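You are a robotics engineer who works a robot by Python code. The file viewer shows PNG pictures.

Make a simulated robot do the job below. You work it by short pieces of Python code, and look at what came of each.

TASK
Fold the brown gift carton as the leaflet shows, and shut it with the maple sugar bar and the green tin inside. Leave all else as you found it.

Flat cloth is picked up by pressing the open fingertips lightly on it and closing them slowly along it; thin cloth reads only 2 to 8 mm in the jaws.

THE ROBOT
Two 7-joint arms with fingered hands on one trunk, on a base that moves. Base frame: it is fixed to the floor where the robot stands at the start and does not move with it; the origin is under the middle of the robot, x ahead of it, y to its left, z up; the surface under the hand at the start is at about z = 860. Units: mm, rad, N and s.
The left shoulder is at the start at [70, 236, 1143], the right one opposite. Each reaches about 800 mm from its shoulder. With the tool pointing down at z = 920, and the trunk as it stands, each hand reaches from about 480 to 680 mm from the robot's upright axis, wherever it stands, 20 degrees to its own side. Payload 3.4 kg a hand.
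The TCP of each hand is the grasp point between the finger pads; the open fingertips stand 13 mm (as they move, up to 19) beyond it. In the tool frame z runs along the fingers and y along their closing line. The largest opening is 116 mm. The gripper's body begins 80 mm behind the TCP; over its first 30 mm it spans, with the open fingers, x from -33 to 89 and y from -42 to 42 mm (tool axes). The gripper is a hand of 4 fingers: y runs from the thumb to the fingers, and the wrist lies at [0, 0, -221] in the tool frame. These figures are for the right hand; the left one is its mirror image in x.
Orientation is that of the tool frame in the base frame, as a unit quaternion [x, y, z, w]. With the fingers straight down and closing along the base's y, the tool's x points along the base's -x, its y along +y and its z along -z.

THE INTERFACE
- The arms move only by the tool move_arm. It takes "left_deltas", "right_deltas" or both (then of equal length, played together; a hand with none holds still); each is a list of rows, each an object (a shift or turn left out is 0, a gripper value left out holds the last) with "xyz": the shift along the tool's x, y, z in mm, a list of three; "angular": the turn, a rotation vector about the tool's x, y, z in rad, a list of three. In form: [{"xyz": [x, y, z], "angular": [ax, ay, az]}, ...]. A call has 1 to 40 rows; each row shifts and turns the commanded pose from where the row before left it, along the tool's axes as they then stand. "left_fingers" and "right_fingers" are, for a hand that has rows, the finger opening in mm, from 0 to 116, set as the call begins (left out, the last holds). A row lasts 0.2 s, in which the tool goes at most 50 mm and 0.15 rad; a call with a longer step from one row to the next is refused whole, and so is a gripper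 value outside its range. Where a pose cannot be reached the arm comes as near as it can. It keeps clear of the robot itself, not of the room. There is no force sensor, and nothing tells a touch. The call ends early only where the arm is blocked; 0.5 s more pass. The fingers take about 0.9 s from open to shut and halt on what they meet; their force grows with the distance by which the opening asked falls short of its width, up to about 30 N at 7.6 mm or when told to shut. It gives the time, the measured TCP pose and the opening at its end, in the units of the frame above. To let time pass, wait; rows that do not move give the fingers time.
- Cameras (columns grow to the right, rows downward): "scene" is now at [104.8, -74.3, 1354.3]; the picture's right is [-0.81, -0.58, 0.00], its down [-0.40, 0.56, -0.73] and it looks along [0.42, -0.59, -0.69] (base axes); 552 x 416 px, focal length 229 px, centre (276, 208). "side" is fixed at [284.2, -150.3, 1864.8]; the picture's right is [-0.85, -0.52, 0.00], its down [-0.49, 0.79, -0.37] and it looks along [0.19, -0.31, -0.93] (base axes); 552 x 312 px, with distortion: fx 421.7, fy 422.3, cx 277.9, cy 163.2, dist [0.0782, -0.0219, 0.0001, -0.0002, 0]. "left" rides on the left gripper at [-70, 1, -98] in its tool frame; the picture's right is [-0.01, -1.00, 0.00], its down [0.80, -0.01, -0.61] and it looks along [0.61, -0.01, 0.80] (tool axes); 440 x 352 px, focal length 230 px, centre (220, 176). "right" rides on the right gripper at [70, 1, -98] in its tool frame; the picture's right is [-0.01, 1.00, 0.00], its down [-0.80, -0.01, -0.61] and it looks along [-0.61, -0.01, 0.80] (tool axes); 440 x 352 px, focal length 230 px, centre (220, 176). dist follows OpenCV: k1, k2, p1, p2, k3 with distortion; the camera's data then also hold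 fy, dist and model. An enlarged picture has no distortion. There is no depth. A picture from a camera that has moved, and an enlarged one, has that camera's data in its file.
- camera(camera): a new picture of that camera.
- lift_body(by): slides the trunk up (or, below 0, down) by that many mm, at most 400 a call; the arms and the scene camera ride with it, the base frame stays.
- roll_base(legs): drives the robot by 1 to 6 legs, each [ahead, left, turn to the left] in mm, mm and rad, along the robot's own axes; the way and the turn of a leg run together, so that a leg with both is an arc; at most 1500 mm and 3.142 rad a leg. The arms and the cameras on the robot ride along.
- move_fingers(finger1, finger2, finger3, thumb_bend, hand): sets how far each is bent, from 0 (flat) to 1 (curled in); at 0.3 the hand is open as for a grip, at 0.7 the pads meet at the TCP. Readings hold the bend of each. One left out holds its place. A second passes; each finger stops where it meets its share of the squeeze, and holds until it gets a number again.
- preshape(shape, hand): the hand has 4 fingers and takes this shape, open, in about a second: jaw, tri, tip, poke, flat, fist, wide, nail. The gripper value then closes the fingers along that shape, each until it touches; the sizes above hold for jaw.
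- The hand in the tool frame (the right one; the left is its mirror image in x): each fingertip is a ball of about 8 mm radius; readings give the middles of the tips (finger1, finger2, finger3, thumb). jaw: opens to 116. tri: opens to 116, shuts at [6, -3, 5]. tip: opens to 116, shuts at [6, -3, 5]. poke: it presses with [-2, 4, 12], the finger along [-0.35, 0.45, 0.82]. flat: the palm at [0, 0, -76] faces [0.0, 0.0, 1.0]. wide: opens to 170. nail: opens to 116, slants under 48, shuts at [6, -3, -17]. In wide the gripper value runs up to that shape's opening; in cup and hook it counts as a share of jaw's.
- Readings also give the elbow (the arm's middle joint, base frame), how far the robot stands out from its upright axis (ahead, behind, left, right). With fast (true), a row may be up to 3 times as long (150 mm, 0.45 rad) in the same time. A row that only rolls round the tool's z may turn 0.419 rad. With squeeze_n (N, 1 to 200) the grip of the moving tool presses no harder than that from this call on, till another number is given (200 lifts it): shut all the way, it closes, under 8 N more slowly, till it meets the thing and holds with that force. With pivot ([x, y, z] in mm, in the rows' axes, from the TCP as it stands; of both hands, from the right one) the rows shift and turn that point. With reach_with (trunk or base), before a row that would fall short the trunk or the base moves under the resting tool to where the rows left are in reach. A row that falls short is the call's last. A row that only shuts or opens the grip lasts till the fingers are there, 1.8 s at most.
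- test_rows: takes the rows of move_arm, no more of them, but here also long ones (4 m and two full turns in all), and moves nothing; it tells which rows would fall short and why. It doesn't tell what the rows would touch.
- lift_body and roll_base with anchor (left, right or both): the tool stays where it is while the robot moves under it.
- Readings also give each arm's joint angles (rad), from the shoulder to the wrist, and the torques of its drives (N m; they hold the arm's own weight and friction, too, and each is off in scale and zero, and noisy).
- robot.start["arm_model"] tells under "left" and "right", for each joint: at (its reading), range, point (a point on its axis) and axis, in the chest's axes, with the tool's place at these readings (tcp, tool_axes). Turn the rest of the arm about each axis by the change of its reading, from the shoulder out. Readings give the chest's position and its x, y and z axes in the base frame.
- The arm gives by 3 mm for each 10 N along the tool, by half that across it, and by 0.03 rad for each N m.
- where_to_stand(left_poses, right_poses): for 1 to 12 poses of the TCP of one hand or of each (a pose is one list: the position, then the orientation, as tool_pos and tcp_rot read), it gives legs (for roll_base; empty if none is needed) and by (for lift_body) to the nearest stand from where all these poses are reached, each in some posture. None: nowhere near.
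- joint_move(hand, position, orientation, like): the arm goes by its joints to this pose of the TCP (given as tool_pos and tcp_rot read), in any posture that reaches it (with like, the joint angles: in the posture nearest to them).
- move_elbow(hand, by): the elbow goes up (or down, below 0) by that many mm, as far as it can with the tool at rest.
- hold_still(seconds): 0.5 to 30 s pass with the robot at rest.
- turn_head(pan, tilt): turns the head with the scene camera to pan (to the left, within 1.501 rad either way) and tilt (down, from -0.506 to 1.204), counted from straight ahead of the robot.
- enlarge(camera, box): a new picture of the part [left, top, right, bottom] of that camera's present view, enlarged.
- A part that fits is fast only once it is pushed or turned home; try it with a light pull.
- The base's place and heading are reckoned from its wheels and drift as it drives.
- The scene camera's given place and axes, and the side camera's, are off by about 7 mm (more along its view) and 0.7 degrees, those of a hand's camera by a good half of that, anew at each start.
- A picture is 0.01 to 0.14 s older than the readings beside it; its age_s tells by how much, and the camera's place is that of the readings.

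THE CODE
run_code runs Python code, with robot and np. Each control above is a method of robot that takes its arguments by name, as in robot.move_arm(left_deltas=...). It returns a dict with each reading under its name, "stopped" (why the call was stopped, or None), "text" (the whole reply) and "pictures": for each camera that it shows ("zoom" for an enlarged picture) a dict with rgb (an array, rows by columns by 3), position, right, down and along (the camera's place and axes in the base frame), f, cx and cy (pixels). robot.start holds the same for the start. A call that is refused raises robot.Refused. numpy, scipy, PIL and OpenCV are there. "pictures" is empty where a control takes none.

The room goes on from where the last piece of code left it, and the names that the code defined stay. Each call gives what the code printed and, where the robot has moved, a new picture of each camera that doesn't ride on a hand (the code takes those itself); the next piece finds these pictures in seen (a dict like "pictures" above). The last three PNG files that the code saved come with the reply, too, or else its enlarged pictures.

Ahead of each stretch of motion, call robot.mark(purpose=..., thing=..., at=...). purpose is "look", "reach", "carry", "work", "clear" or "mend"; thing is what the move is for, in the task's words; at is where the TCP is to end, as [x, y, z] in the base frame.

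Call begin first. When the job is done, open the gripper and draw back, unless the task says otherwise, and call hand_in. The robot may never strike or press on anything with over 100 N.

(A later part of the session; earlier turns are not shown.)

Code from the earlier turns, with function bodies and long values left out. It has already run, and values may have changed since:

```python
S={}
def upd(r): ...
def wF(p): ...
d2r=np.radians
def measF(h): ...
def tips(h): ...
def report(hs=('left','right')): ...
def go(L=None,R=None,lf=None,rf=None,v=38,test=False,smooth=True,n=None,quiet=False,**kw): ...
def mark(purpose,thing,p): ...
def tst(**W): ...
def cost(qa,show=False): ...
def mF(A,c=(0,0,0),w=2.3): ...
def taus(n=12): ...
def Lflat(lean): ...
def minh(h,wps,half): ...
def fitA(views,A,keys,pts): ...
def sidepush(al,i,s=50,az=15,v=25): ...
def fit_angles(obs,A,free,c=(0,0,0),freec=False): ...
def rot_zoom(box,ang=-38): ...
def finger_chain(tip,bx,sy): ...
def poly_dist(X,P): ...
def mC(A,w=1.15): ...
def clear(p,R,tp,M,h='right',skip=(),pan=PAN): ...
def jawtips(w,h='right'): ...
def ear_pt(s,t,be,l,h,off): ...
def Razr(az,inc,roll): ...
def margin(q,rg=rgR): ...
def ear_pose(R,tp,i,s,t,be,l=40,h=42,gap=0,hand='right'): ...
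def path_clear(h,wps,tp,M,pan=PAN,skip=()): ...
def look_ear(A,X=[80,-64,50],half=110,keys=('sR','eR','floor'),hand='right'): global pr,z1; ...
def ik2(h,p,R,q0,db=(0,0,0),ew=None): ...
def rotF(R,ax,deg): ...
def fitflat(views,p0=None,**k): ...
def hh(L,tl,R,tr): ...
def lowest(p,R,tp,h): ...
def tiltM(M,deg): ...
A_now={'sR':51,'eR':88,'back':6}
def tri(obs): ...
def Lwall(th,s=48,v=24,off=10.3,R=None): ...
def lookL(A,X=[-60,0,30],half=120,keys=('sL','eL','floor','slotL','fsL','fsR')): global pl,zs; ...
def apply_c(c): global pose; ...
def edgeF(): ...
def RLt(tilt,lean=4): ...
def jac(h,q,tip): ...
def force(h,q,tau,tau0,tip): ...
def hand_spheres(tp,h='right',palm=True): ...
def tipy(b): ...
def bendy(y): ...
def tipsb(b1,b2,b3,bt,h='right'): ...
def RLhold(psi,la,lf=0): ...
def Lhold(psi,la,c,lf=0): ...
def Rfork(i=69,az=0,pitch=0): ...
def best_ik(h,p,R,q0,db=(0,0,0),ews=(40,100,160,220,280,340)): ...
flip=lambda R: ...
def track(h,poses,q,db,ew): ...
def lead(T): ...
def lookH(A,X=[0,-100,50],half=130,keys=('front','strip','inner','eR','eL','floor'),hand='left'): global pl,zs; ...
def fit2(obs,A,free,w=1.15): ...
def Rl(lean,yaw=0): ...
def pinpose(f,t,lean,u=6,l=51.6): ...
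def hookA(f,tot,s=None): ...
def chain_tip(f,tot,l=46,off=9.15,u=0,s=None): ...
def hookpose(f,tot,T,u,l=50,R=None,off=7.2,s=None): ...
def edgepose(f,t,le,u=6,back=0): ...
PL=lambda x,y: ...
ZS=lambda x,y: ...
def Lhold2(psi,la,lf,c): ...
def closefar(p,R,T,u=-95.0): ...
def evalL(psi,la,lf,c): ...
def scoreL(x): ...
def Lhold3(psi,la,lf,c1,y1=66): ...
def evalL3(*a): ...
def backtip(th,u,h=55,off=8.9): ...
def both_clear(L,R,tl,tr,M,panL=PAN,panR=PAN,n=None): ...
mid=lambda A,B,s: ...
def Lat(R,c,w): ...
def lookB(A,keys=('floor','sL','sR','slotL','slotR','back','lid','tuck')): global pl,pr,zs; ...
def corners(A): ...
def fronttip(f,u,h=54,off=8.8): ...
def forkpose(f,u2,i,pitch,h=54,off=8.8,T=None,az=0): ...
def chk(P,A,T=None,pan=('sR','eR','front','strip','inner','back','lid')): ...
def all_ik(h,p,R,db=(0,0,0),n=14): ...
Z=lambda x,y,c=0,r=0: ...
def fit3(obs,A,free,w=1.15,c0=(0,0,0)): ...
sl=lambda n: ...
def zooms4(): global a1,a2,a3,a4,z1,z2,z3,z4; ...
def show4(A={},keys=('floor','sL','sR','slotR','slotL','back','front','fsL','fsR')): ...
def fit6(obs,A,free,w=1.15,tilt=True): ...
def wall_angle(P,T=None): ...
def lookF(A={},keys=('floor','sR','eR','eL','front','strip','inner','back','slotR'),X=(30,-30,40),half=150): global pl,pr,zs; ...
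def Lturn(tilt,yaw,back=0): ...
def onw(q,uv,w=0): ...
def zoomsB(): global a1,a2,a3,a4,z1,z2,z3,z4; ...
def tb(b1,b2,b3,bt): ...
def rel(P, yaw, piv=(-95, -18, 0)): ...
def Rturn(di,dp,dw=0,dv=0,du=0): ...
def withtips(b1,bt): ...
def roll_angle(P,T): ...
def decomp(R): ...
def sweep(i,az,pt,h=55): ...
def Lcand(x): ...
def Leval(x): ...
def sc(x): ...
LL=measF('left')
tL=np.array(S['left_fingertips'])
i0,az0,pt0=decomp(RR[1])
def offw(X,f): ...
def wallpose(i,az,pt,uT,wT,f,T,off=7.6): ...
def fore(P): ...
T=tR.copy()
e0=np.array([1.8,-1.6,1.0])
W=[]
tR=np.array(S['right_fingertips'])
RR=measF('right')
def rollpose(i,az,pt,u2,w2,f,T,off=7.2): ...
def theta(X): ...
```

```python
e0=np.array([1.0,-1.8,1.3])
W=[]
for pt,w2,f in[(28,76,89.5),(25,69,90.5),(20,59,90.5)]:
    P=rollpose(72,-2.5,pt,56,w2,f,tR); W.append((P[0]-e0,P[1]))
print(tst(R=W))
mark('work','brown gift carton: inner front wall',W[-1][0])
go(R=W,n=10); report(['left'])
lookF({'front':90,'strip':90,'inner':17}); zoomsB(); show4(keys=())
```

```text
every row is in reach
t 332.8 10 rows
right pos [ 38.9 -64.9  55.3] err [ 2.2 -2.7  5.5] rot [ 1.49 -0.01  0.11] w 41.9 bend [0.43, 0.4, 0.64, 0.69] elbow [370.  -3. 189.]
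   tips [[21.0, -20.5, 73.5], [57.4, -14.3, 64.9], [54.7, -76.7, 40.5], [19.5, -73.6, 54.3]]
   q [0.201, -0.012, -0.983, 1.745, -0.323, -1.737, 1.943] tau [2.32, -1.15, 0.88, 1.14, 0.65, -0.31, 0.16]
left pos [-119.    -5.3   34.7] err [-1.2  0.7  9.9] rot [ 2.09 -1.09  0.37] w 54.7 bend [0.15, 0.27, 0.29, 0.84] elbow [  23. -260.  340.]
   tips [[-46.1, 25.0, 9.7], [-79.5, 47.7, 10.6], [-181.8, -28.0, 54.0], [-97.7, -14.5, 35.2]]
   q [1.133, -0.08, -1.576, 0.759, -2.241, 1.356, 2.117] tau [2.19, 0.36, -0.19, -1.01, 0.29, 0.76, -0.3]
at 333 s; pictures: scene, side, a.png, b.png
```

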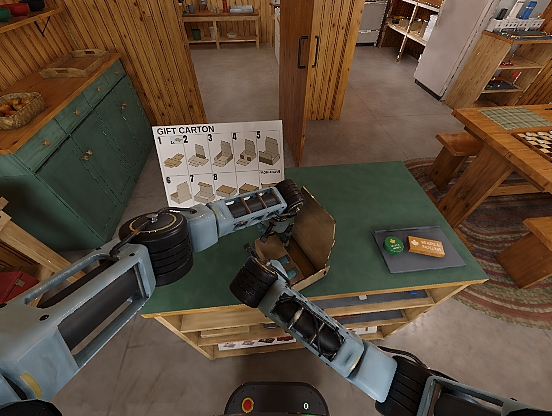

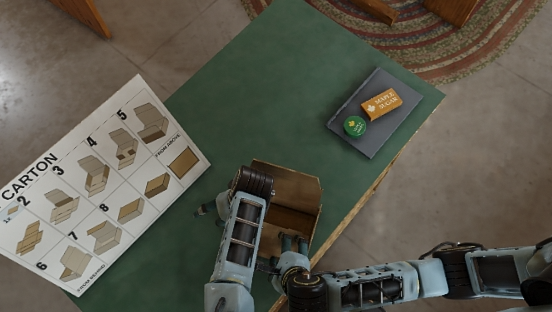

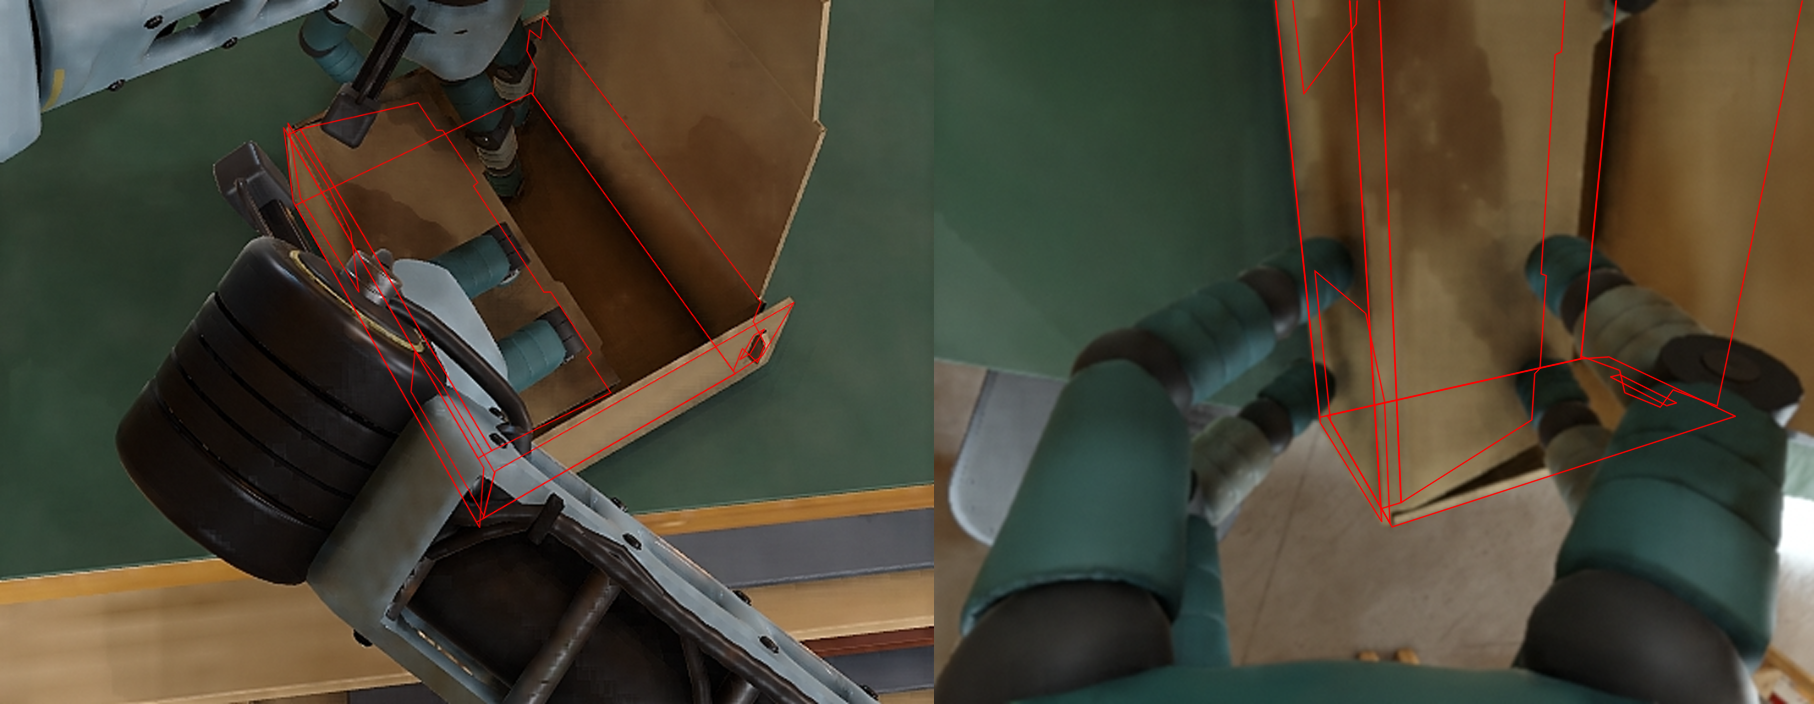

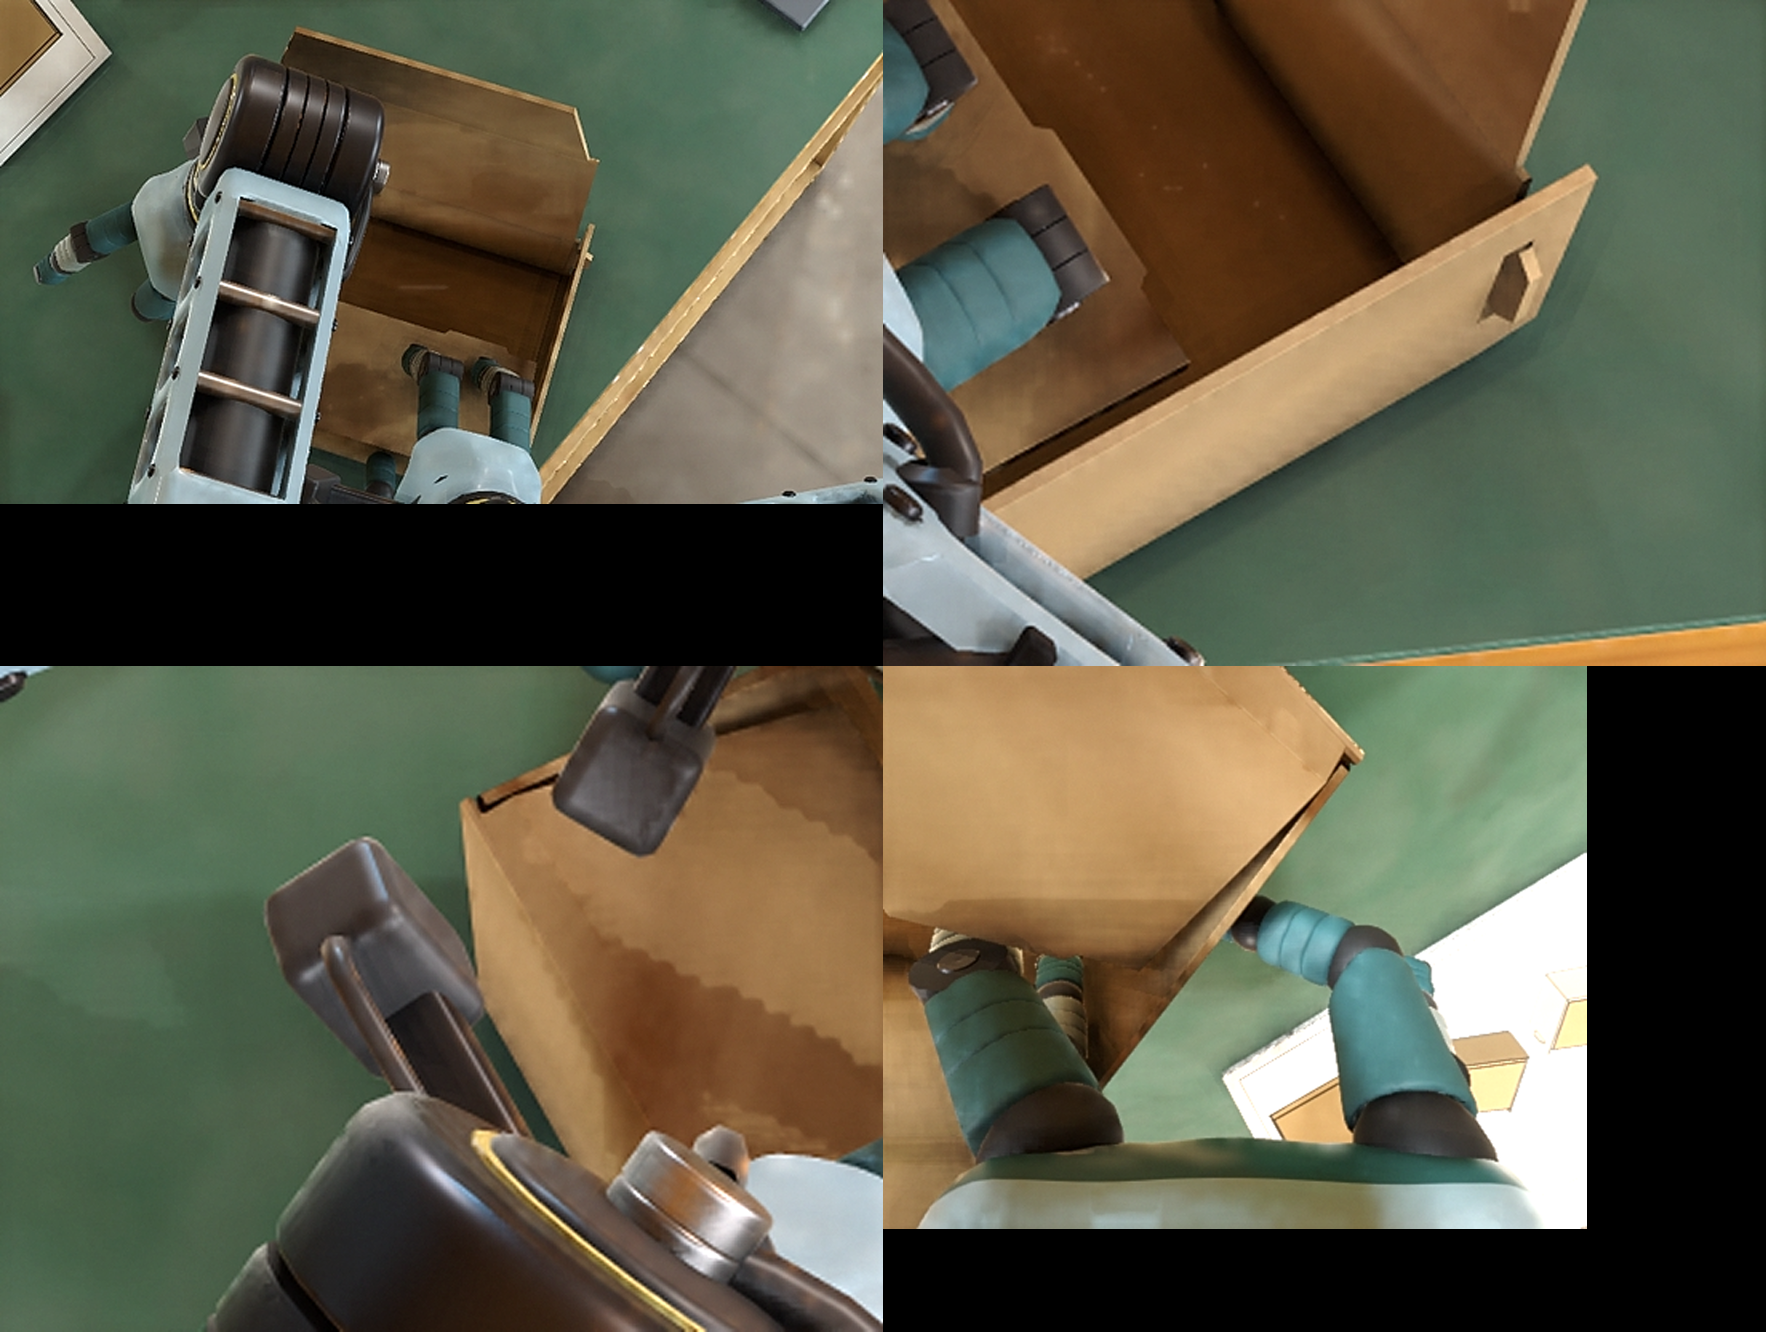

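```python
tR=np.array(S['right_fingertips']); print(tR)
W=[]
for pt,w2,f in[(16,51,90),(12,42,90)]:
    P=rollpose(72,-2,pt,56,w2,f,tR); X=P[0]+tR@P[1].T; print(theta(X[1]),theta(X[0]),X.round(0).tolist(),hh(measF('left'),tL,P,tR)); W.append((P[0]-e0,P[1]))
print(tst(R=W))
mark('work','brown gift carton: inner front wall',W[-1][0])
go(R=W,n=7); report(['left'])
print(theta(tips('right')[1]))
lookF({'front':90,'strip':90,'inner':theta(tips('right')[1])[0],'sR':89,'sL':89}); zoomsB(); show4(keys=())
```

```text
[[ 19.1  47.2   5.6]
 [-18.5  51.4   4.1]
 [-18.6 -15.7   3.9]
 [ 18.8  -9.2   3.8]]
(28.2, 48.3) (20.6, 40.6) [[20.0, -19.0, 60.0], [56.0, -14.0, 51.0], [54.0, -78.0, 33.0], [19.0, -74.0, 46.0]] (36.7, 'cam', 'cam')
(36.8, 51.9) (30.7, 43.5) [[20.0, -19.0, 51.0], [56.0, -14.0, 42.0], [54.0, -79.0, 28.0], [19.0, -74.0, 41.0]] (29.6, 'cam', 'cam')
every row is in reach
t 335.0 7 rows
right pos [ 38.2 -64.5  41.6] err [ 1.3 -1.   2.1] rot [ 0.54  0.08 -0.16] w 41.9 bend [0.43, 0.43, 0.64, 0.69] elbow [383.   1. 189.]
   tips [[20.1, -17.8, 52.6], [55.4, -16.4, 39.2], [54.1, -78.3, 28.8], [19.2, -72.9, 40.0]]
   q [0.155, 0.017, -0.888, 1.78, -0.192, -1.646, 1.915] tau [5.33, -3.53, 0.92, 3.6, -0.16, 0.38, 0.01]
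left pos [-119.1   -5.    34.7] err [-1.2  1.   9.9] rot [ 2.03 -1.12  0.01] w 54.7 bend [0.15, 0.27, 0.29, 0.84] elbow [  21. -258.  336.]
   tips [[-45.9, 24.8, 9.7], [-79.2, 47.8, 10.6], [-182.0, -27.3, 54.0], [-97.8, -14.3, 35.2]]
   q [1.133, -0.079, -1.576, 0.764, -2.239, 1.358, 2.115] tau [2.67, -0.95, 0.24, -1.31, 0.31, 0.47, -0.24]
(41.1, 50.8)
at 335 s; pictures: scene, side, a.png, b.png
```

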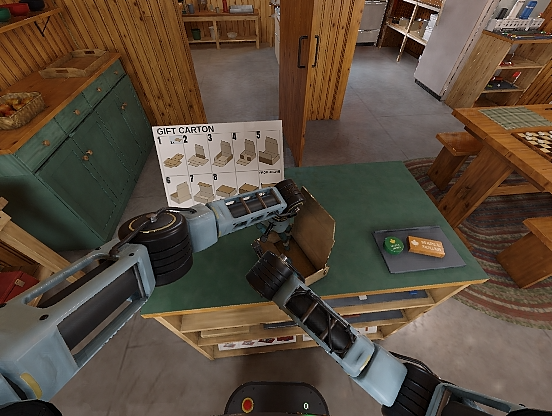

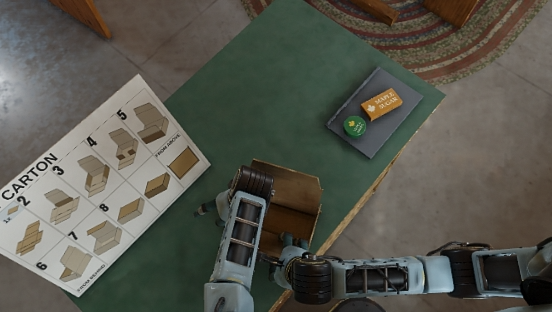

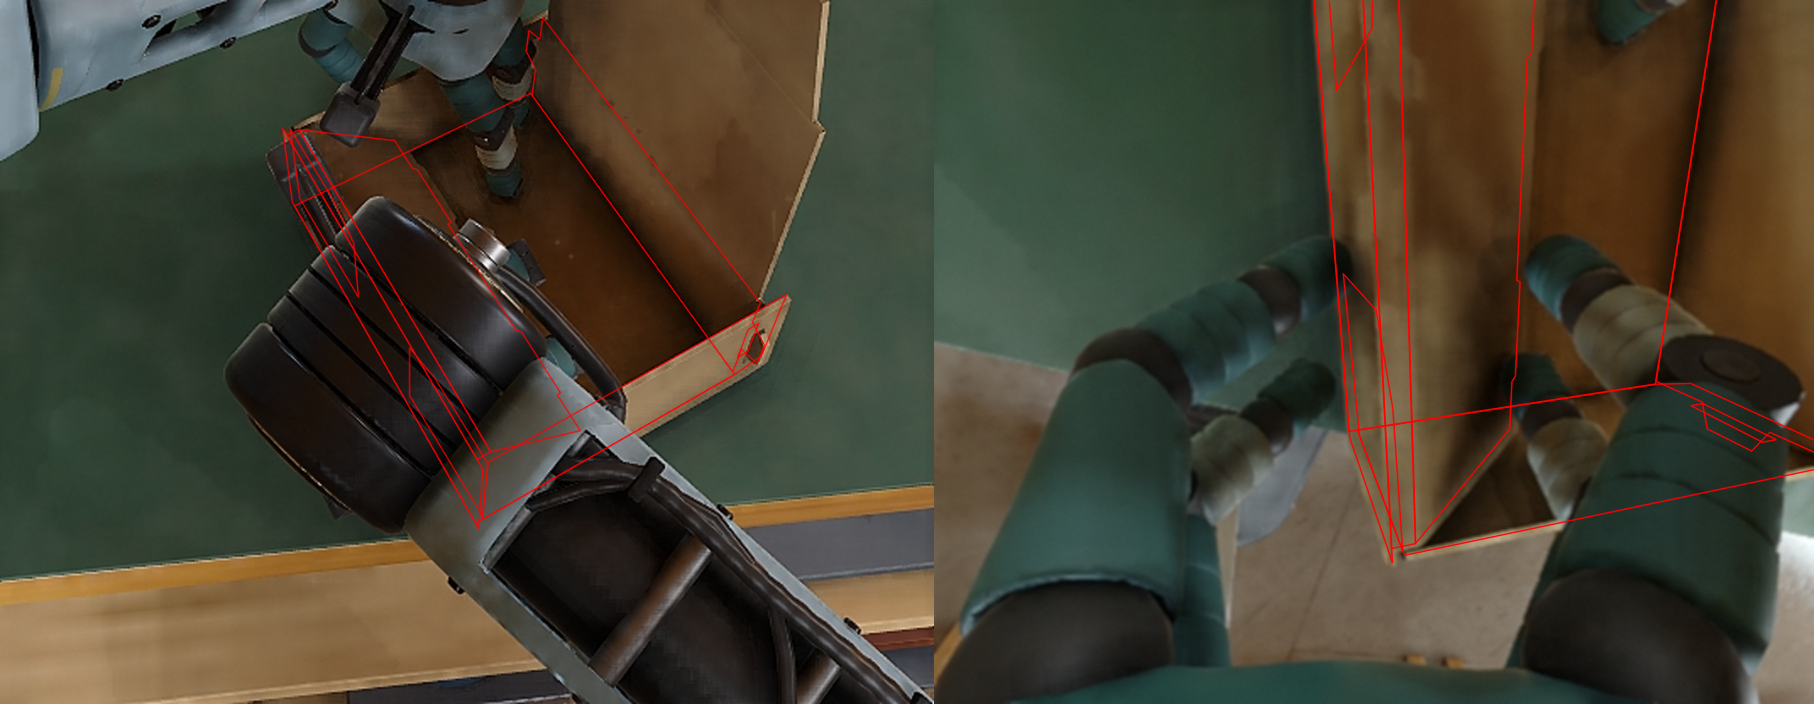

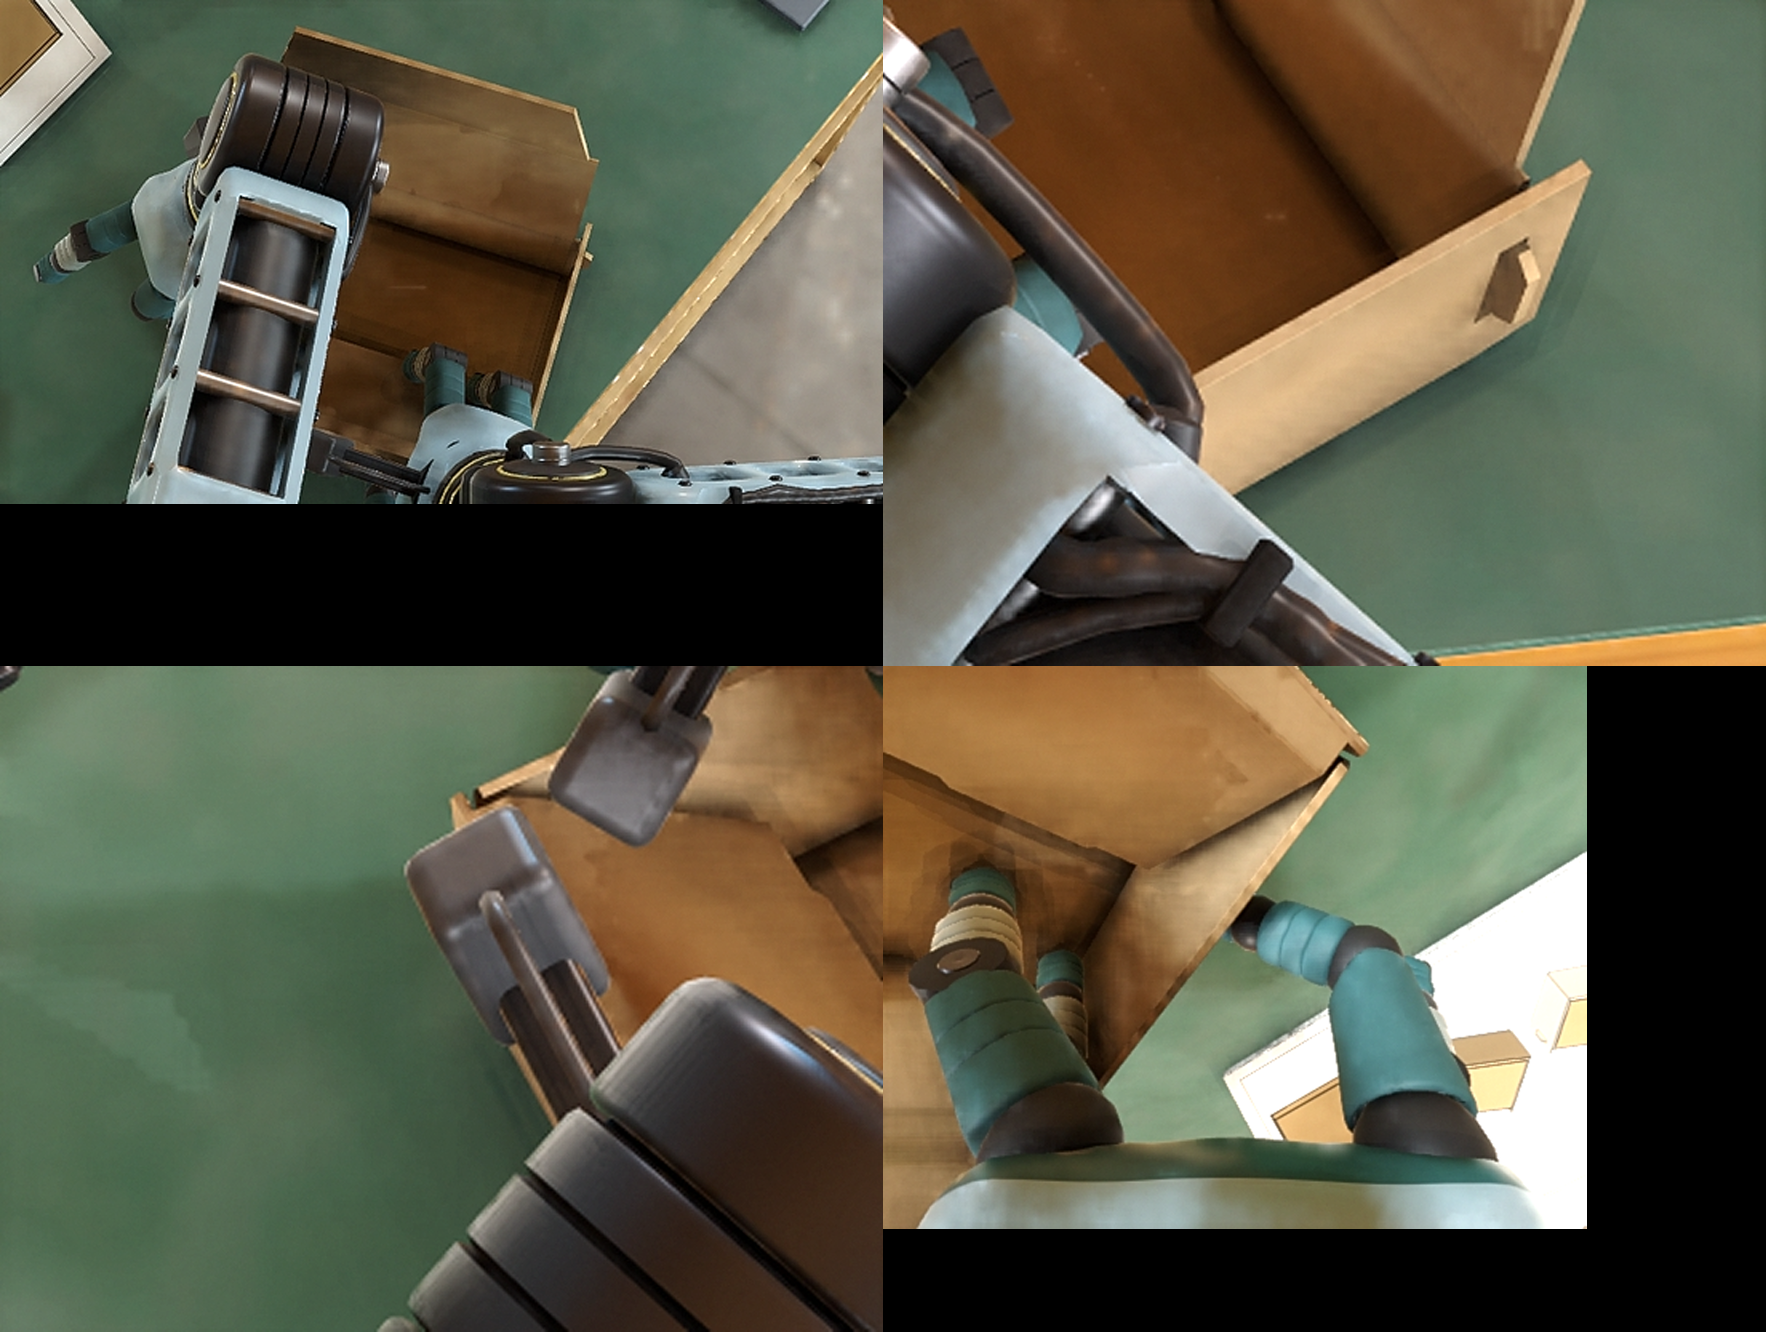

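```python
tR=np.array(S['right_fingertips']); LL=measF('left'); print(tR)
A_now.update(front=90,strip=90,sL=89,sR=89)
P=rollpose(72,-1,11,54,29,90,tR); X=P[0]+tR@P[1].T; print(theta(X[1]),theta(X[0]))
chk(P,{'inner':theta(X[1])[0]},tR,pan=('sR','front','strip','inner'))
for b in(.5,.6,.66):
    T=tR.copy(); T[:2]=tb(b,b,0,0)[:2]; X=P[0]+T@P[1].T; print(theta(X[1]),theta(X[0]),end=''); chk(P,{'inner':theta(X[1])[0]},T,pan=('sR','front','strip','inner'))
W=[(P[0]-e0,P[1])]
print(tst(R=W))
mark('work','brown gift carton: inner front wall',W[-1][0])
go(R=W,n=4)
print(theta(tips('right')[1]))
```

```text
[[ 19.1  47.2   5.6]
 [-18.6  47.    7.4]
 [-18.6 -15.7   3.9]
 [ 17.8  -9.3   5.5]]
(49.2, 56.4) (40.2, 47.3)
{'sR': (9.8, '2p0.2'), 'front': (-1.9, 'Td0.0'), 'strip': (21.4, 'Td0.4'), 'inner': (-0.0, '2d0.0')} hh 24.4 [[19.0, -19.0, 42.0], [54.0, -17.0, 29.0], [54.0, -79.0, 20.0], [19.0, -74.0, 31.0]]
(58.4, 49.8) (51.7, 40.5){'sR': (9.4, '2p0.2'), 'front': (-1.9, 'Td0.0'), 'strip': (21.4, 'Td0.4'), 'inner': (-0.0, '2d0.0')} hh 24.4 [[19.0, -28.0, 40.0], [55.0, -27.0, 28.0], [54.0, -79.0, 20.0], [19.0, -74.0, 31.0]]
(74.6, 43.4) (71.9, 32.3){'sR': (8.6, '2p0.2'), 'front': (-1.9, 'Td0.0'), 'strip': (17.7, '1d0.4'), 'inner': (0.0, '2d0.0')} hh 24.4 [[19.0, -42.0, 38.0], [55.0, -40.0, 26.0], [54.0, -79.0, 20.0], [19.0, -74.0, 31.0]]
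(89.7, 41.3) (92.7, 29.4){'sR': (8.2, '2p0.2'), 'front': (-1.9, 'Td0.0'), 'strip': (10.6, '1d0.6'), 'inner': (-1.5, '1d0.0')} hh 24.4 [[19.0, -53.0, 36.0], [55.0, -51.0, 24.0], [54.0, -79.0, 20.0], [19.0, -74.0, 31.0]]
every row is in reach
t 336.2 4 rows
right pos [ 37.8 -63.9  33.2] err [ 1.1 -0.4  1.9] rot [ 0.64 -0.08  0.11] w 41.9 bend [0.43, 0.43, 0.64, 0.69] elbow [385.   1. 185.]
   tips [[18.7, -17.4, 43.4], [54.0, -15.5, 30.2], [54.1, -77.6, 20.8], [17.9, -73.8, 32.8]]
   q [0.152, 0.024, -0.876, 1.765, -0.164, -1.616, 1.895] tau [4.15, -2.47, 0.79, 3.72, 0.0, 0.26, 0.0]
(47.4, 56.8)
at 336 s; pictures: scene, side
```

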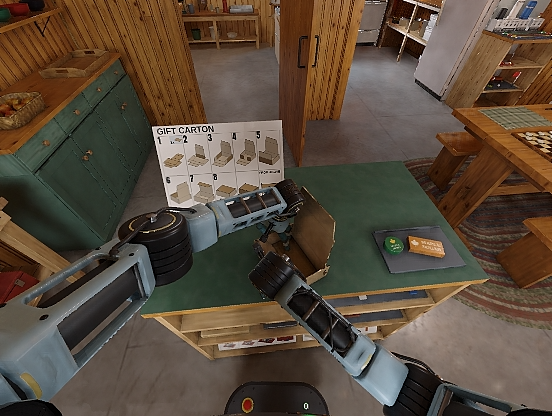

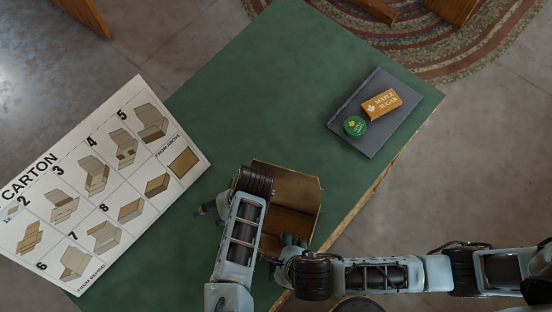

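```python
mark('work','brown gift carton: inner front wall',measF('right')[0])
upd(robot.move_fingers(finger1=.70,finger2=.72,hand='right')); report(['right']); print(S['t'],theta(tips('right')[1]),theta(tips('right')[0]))
import time as _t
_t.sleep(1.0)
upd(robot.camera(camera='right')); report(['right']); print(S['t'],theta(tips('right')[1]),theta(tips('right')[0]))
lookF({'inner':theta(tips('right')[1])[0]}); zoomsB(); show4(keys=())
```

```text
right pos [ 38.2 -63.1  32.4] err [1.4 0.3 1.1] rot [ 0.38 -0.03 -0.08] w 27.2 bend [0.53, 0.49, 0.64, 0.68] elbow [389.   3. 185.]
   tips [[17.9, -30.9, 37.4], [55.8, -22.2, 28.7], [54.4, -77.0, 20.0], [19.2, -73.5, 32.8]]
   q [0.15, 0.028, -0.874, 1.766, -0.162, -1.611, 1.895] tau [4.18, -4.4, -0.26, 4.65, 0.15, 0.2, -0.11]
337.2 (53.8, 52.7) (56.4, 40.2)
right pos [ 38.2 -63.1  32.4] err [1.4 0.3 1.1] rot [ 0.38 -0.03 -0.08] w 27.2 bend [0.53, 0.49, 0.64, 0.68] elbow [389.   3. 185.]
   tips [[17.9, -30.9, 37.4], [55.8, -22.2, 28.7], [54.4, -77.0, 20.0], [19.2, -73.5, 32.8]]
   q [0.15, 0.028, -0.874, 1.766, -0.162, -1.611, 1.895] tau [4.18, -4.4, -0.26, 4.65, 0.15, 0.2, -0.11]
337.2 (53.8, 52.7) (56.4, 40.2)
at 337 s; pictures: scene, side, a.png, b.png
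```

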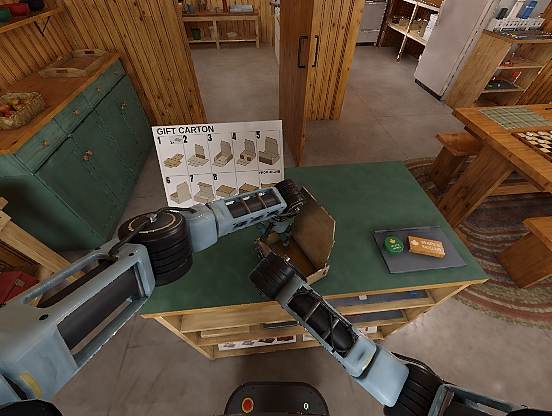

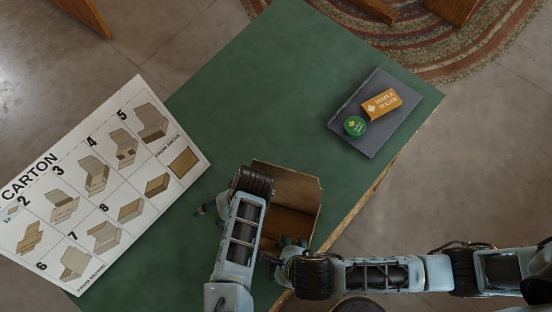

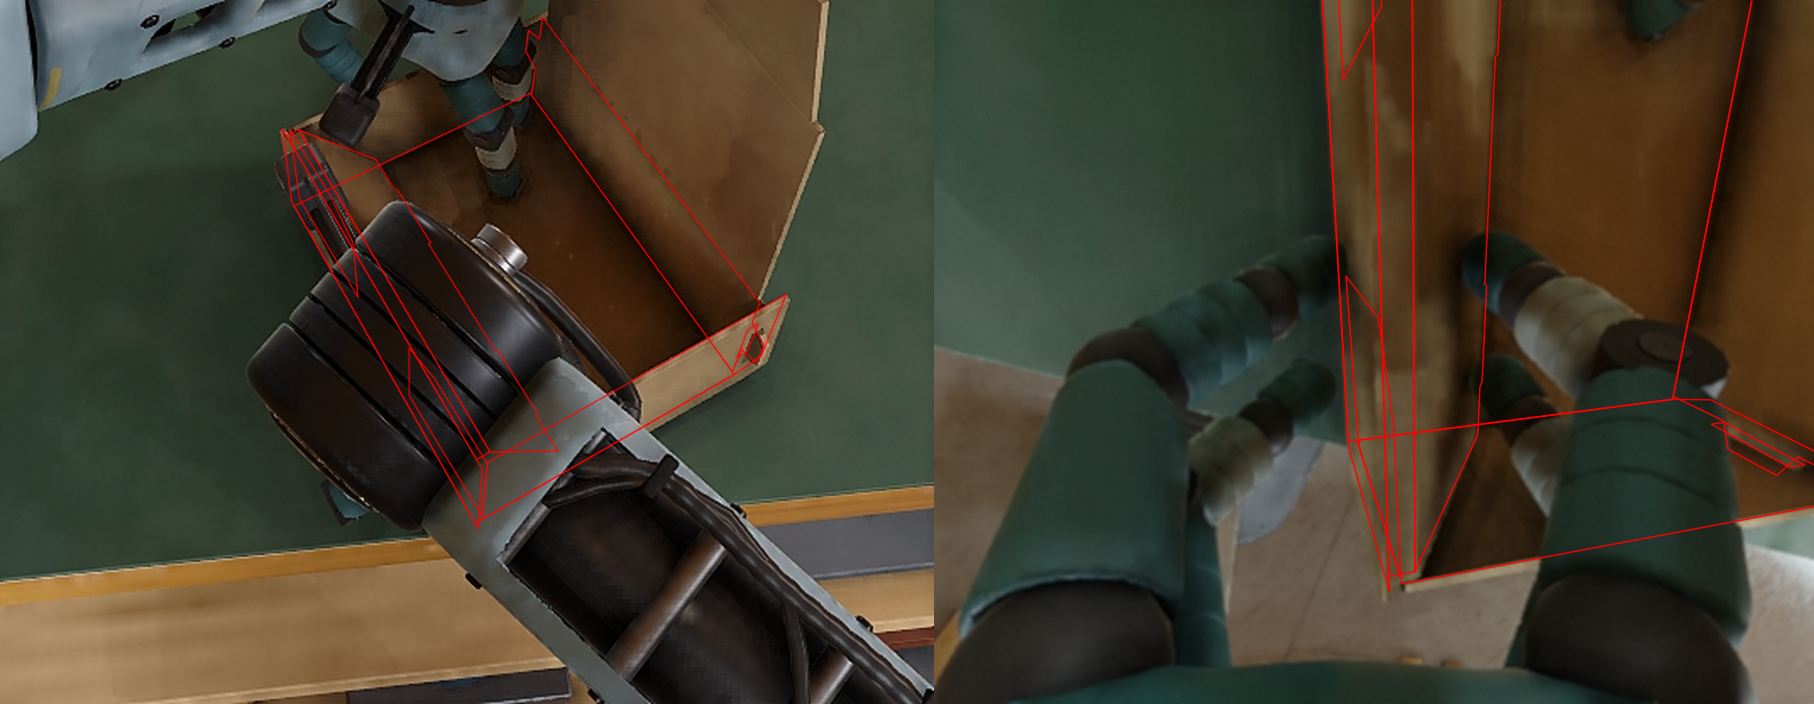

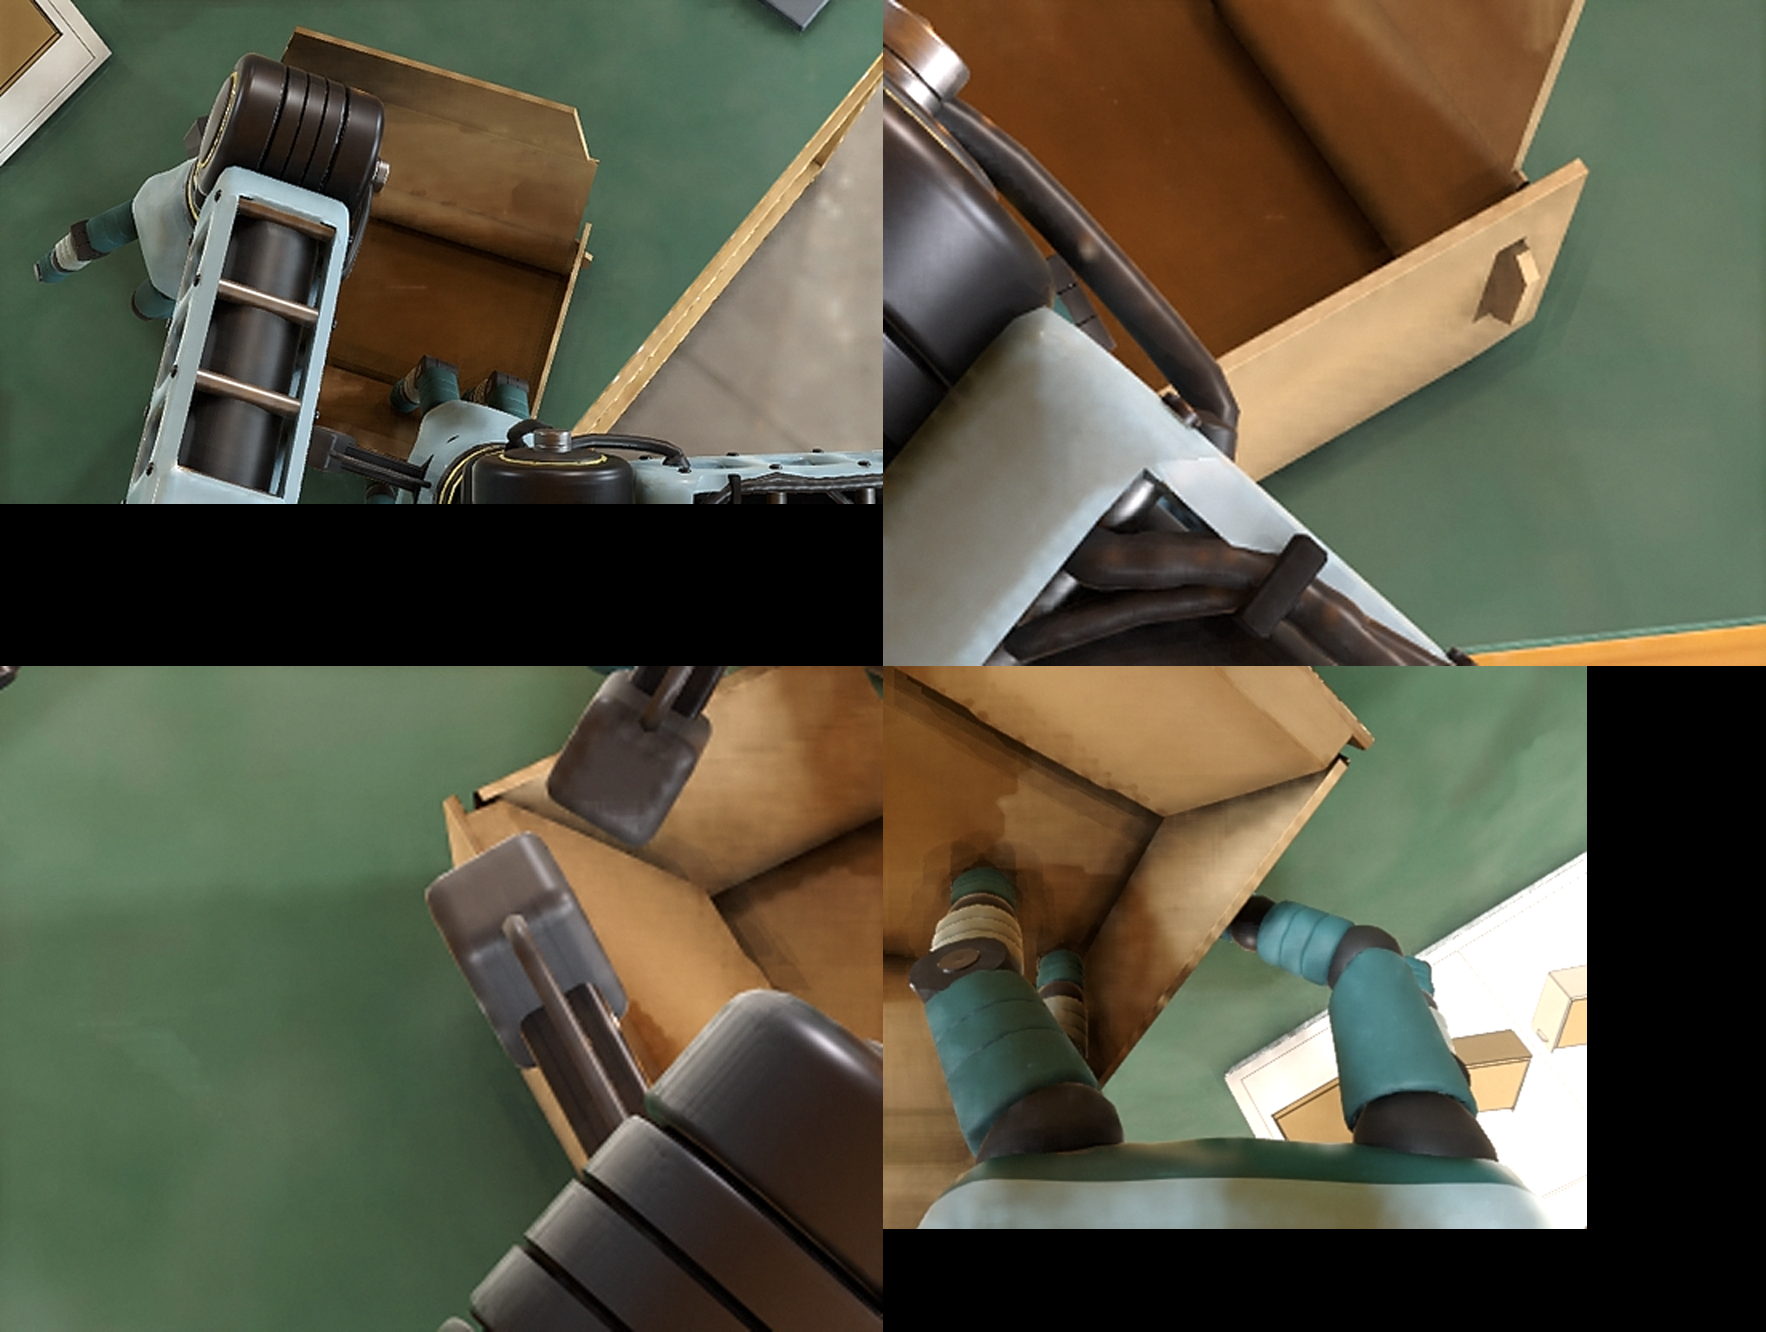

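```python
upd(robot.hold_still(seconds=1.5)); report(); print(S['t'],theta(tips('right')[1]),theta(tips('right')[0]))
lookF({'inner':theta(tips('right')[1])[0]}); zoomsB(); show4(keys=())
```

```text
left pos [-118.3   -3.1   35.3] err [-0.4  3.  10.5] rot [ 1.88 -1.32 -0.06] w 54.4 bend [0.15, 0.28, 0.29, 0.84] elbow [  21. -261.  340.]
   tips [[-45.0, 26.6, 10.5], [-77.9, 49.5, 10.4], [-181.3, -25.2, 54.5], [-97.0, -12.4, 35.9]]
   q [1.133, -0.075, -1.576, 0.768, -2.239, 1.358, 2.114] tau [2.92, -0.74, 0.09, -1.44, 0.32, 0.16, -0.17]
right pos [ 38.2 -63.3  32.4] err [1.4 0.1 1.1] rot [ 0.38 -0.03 -0.08] w 27.0 bend [0.53, 0.49, 0.64, 0.68] elbow [389.   3. 185.]
   tips [[17.9, -31.1, 37.4], [55.7, -22.4, 28.7], [54.4, -77.1, 20.0], [19.1, -73.6, 32.8]]
   q [0.15, 0.028, -0.874, 1.766, -0.162, -1.611, 1.895] tau [4.6, -4.17, -0.33, 4.86, 0.2, 0.29, -0.12]
338.7 (53.9, 52.5) (56.7, 40.0)
at 339 s; pictures: scene, side, a.png, b.png
```

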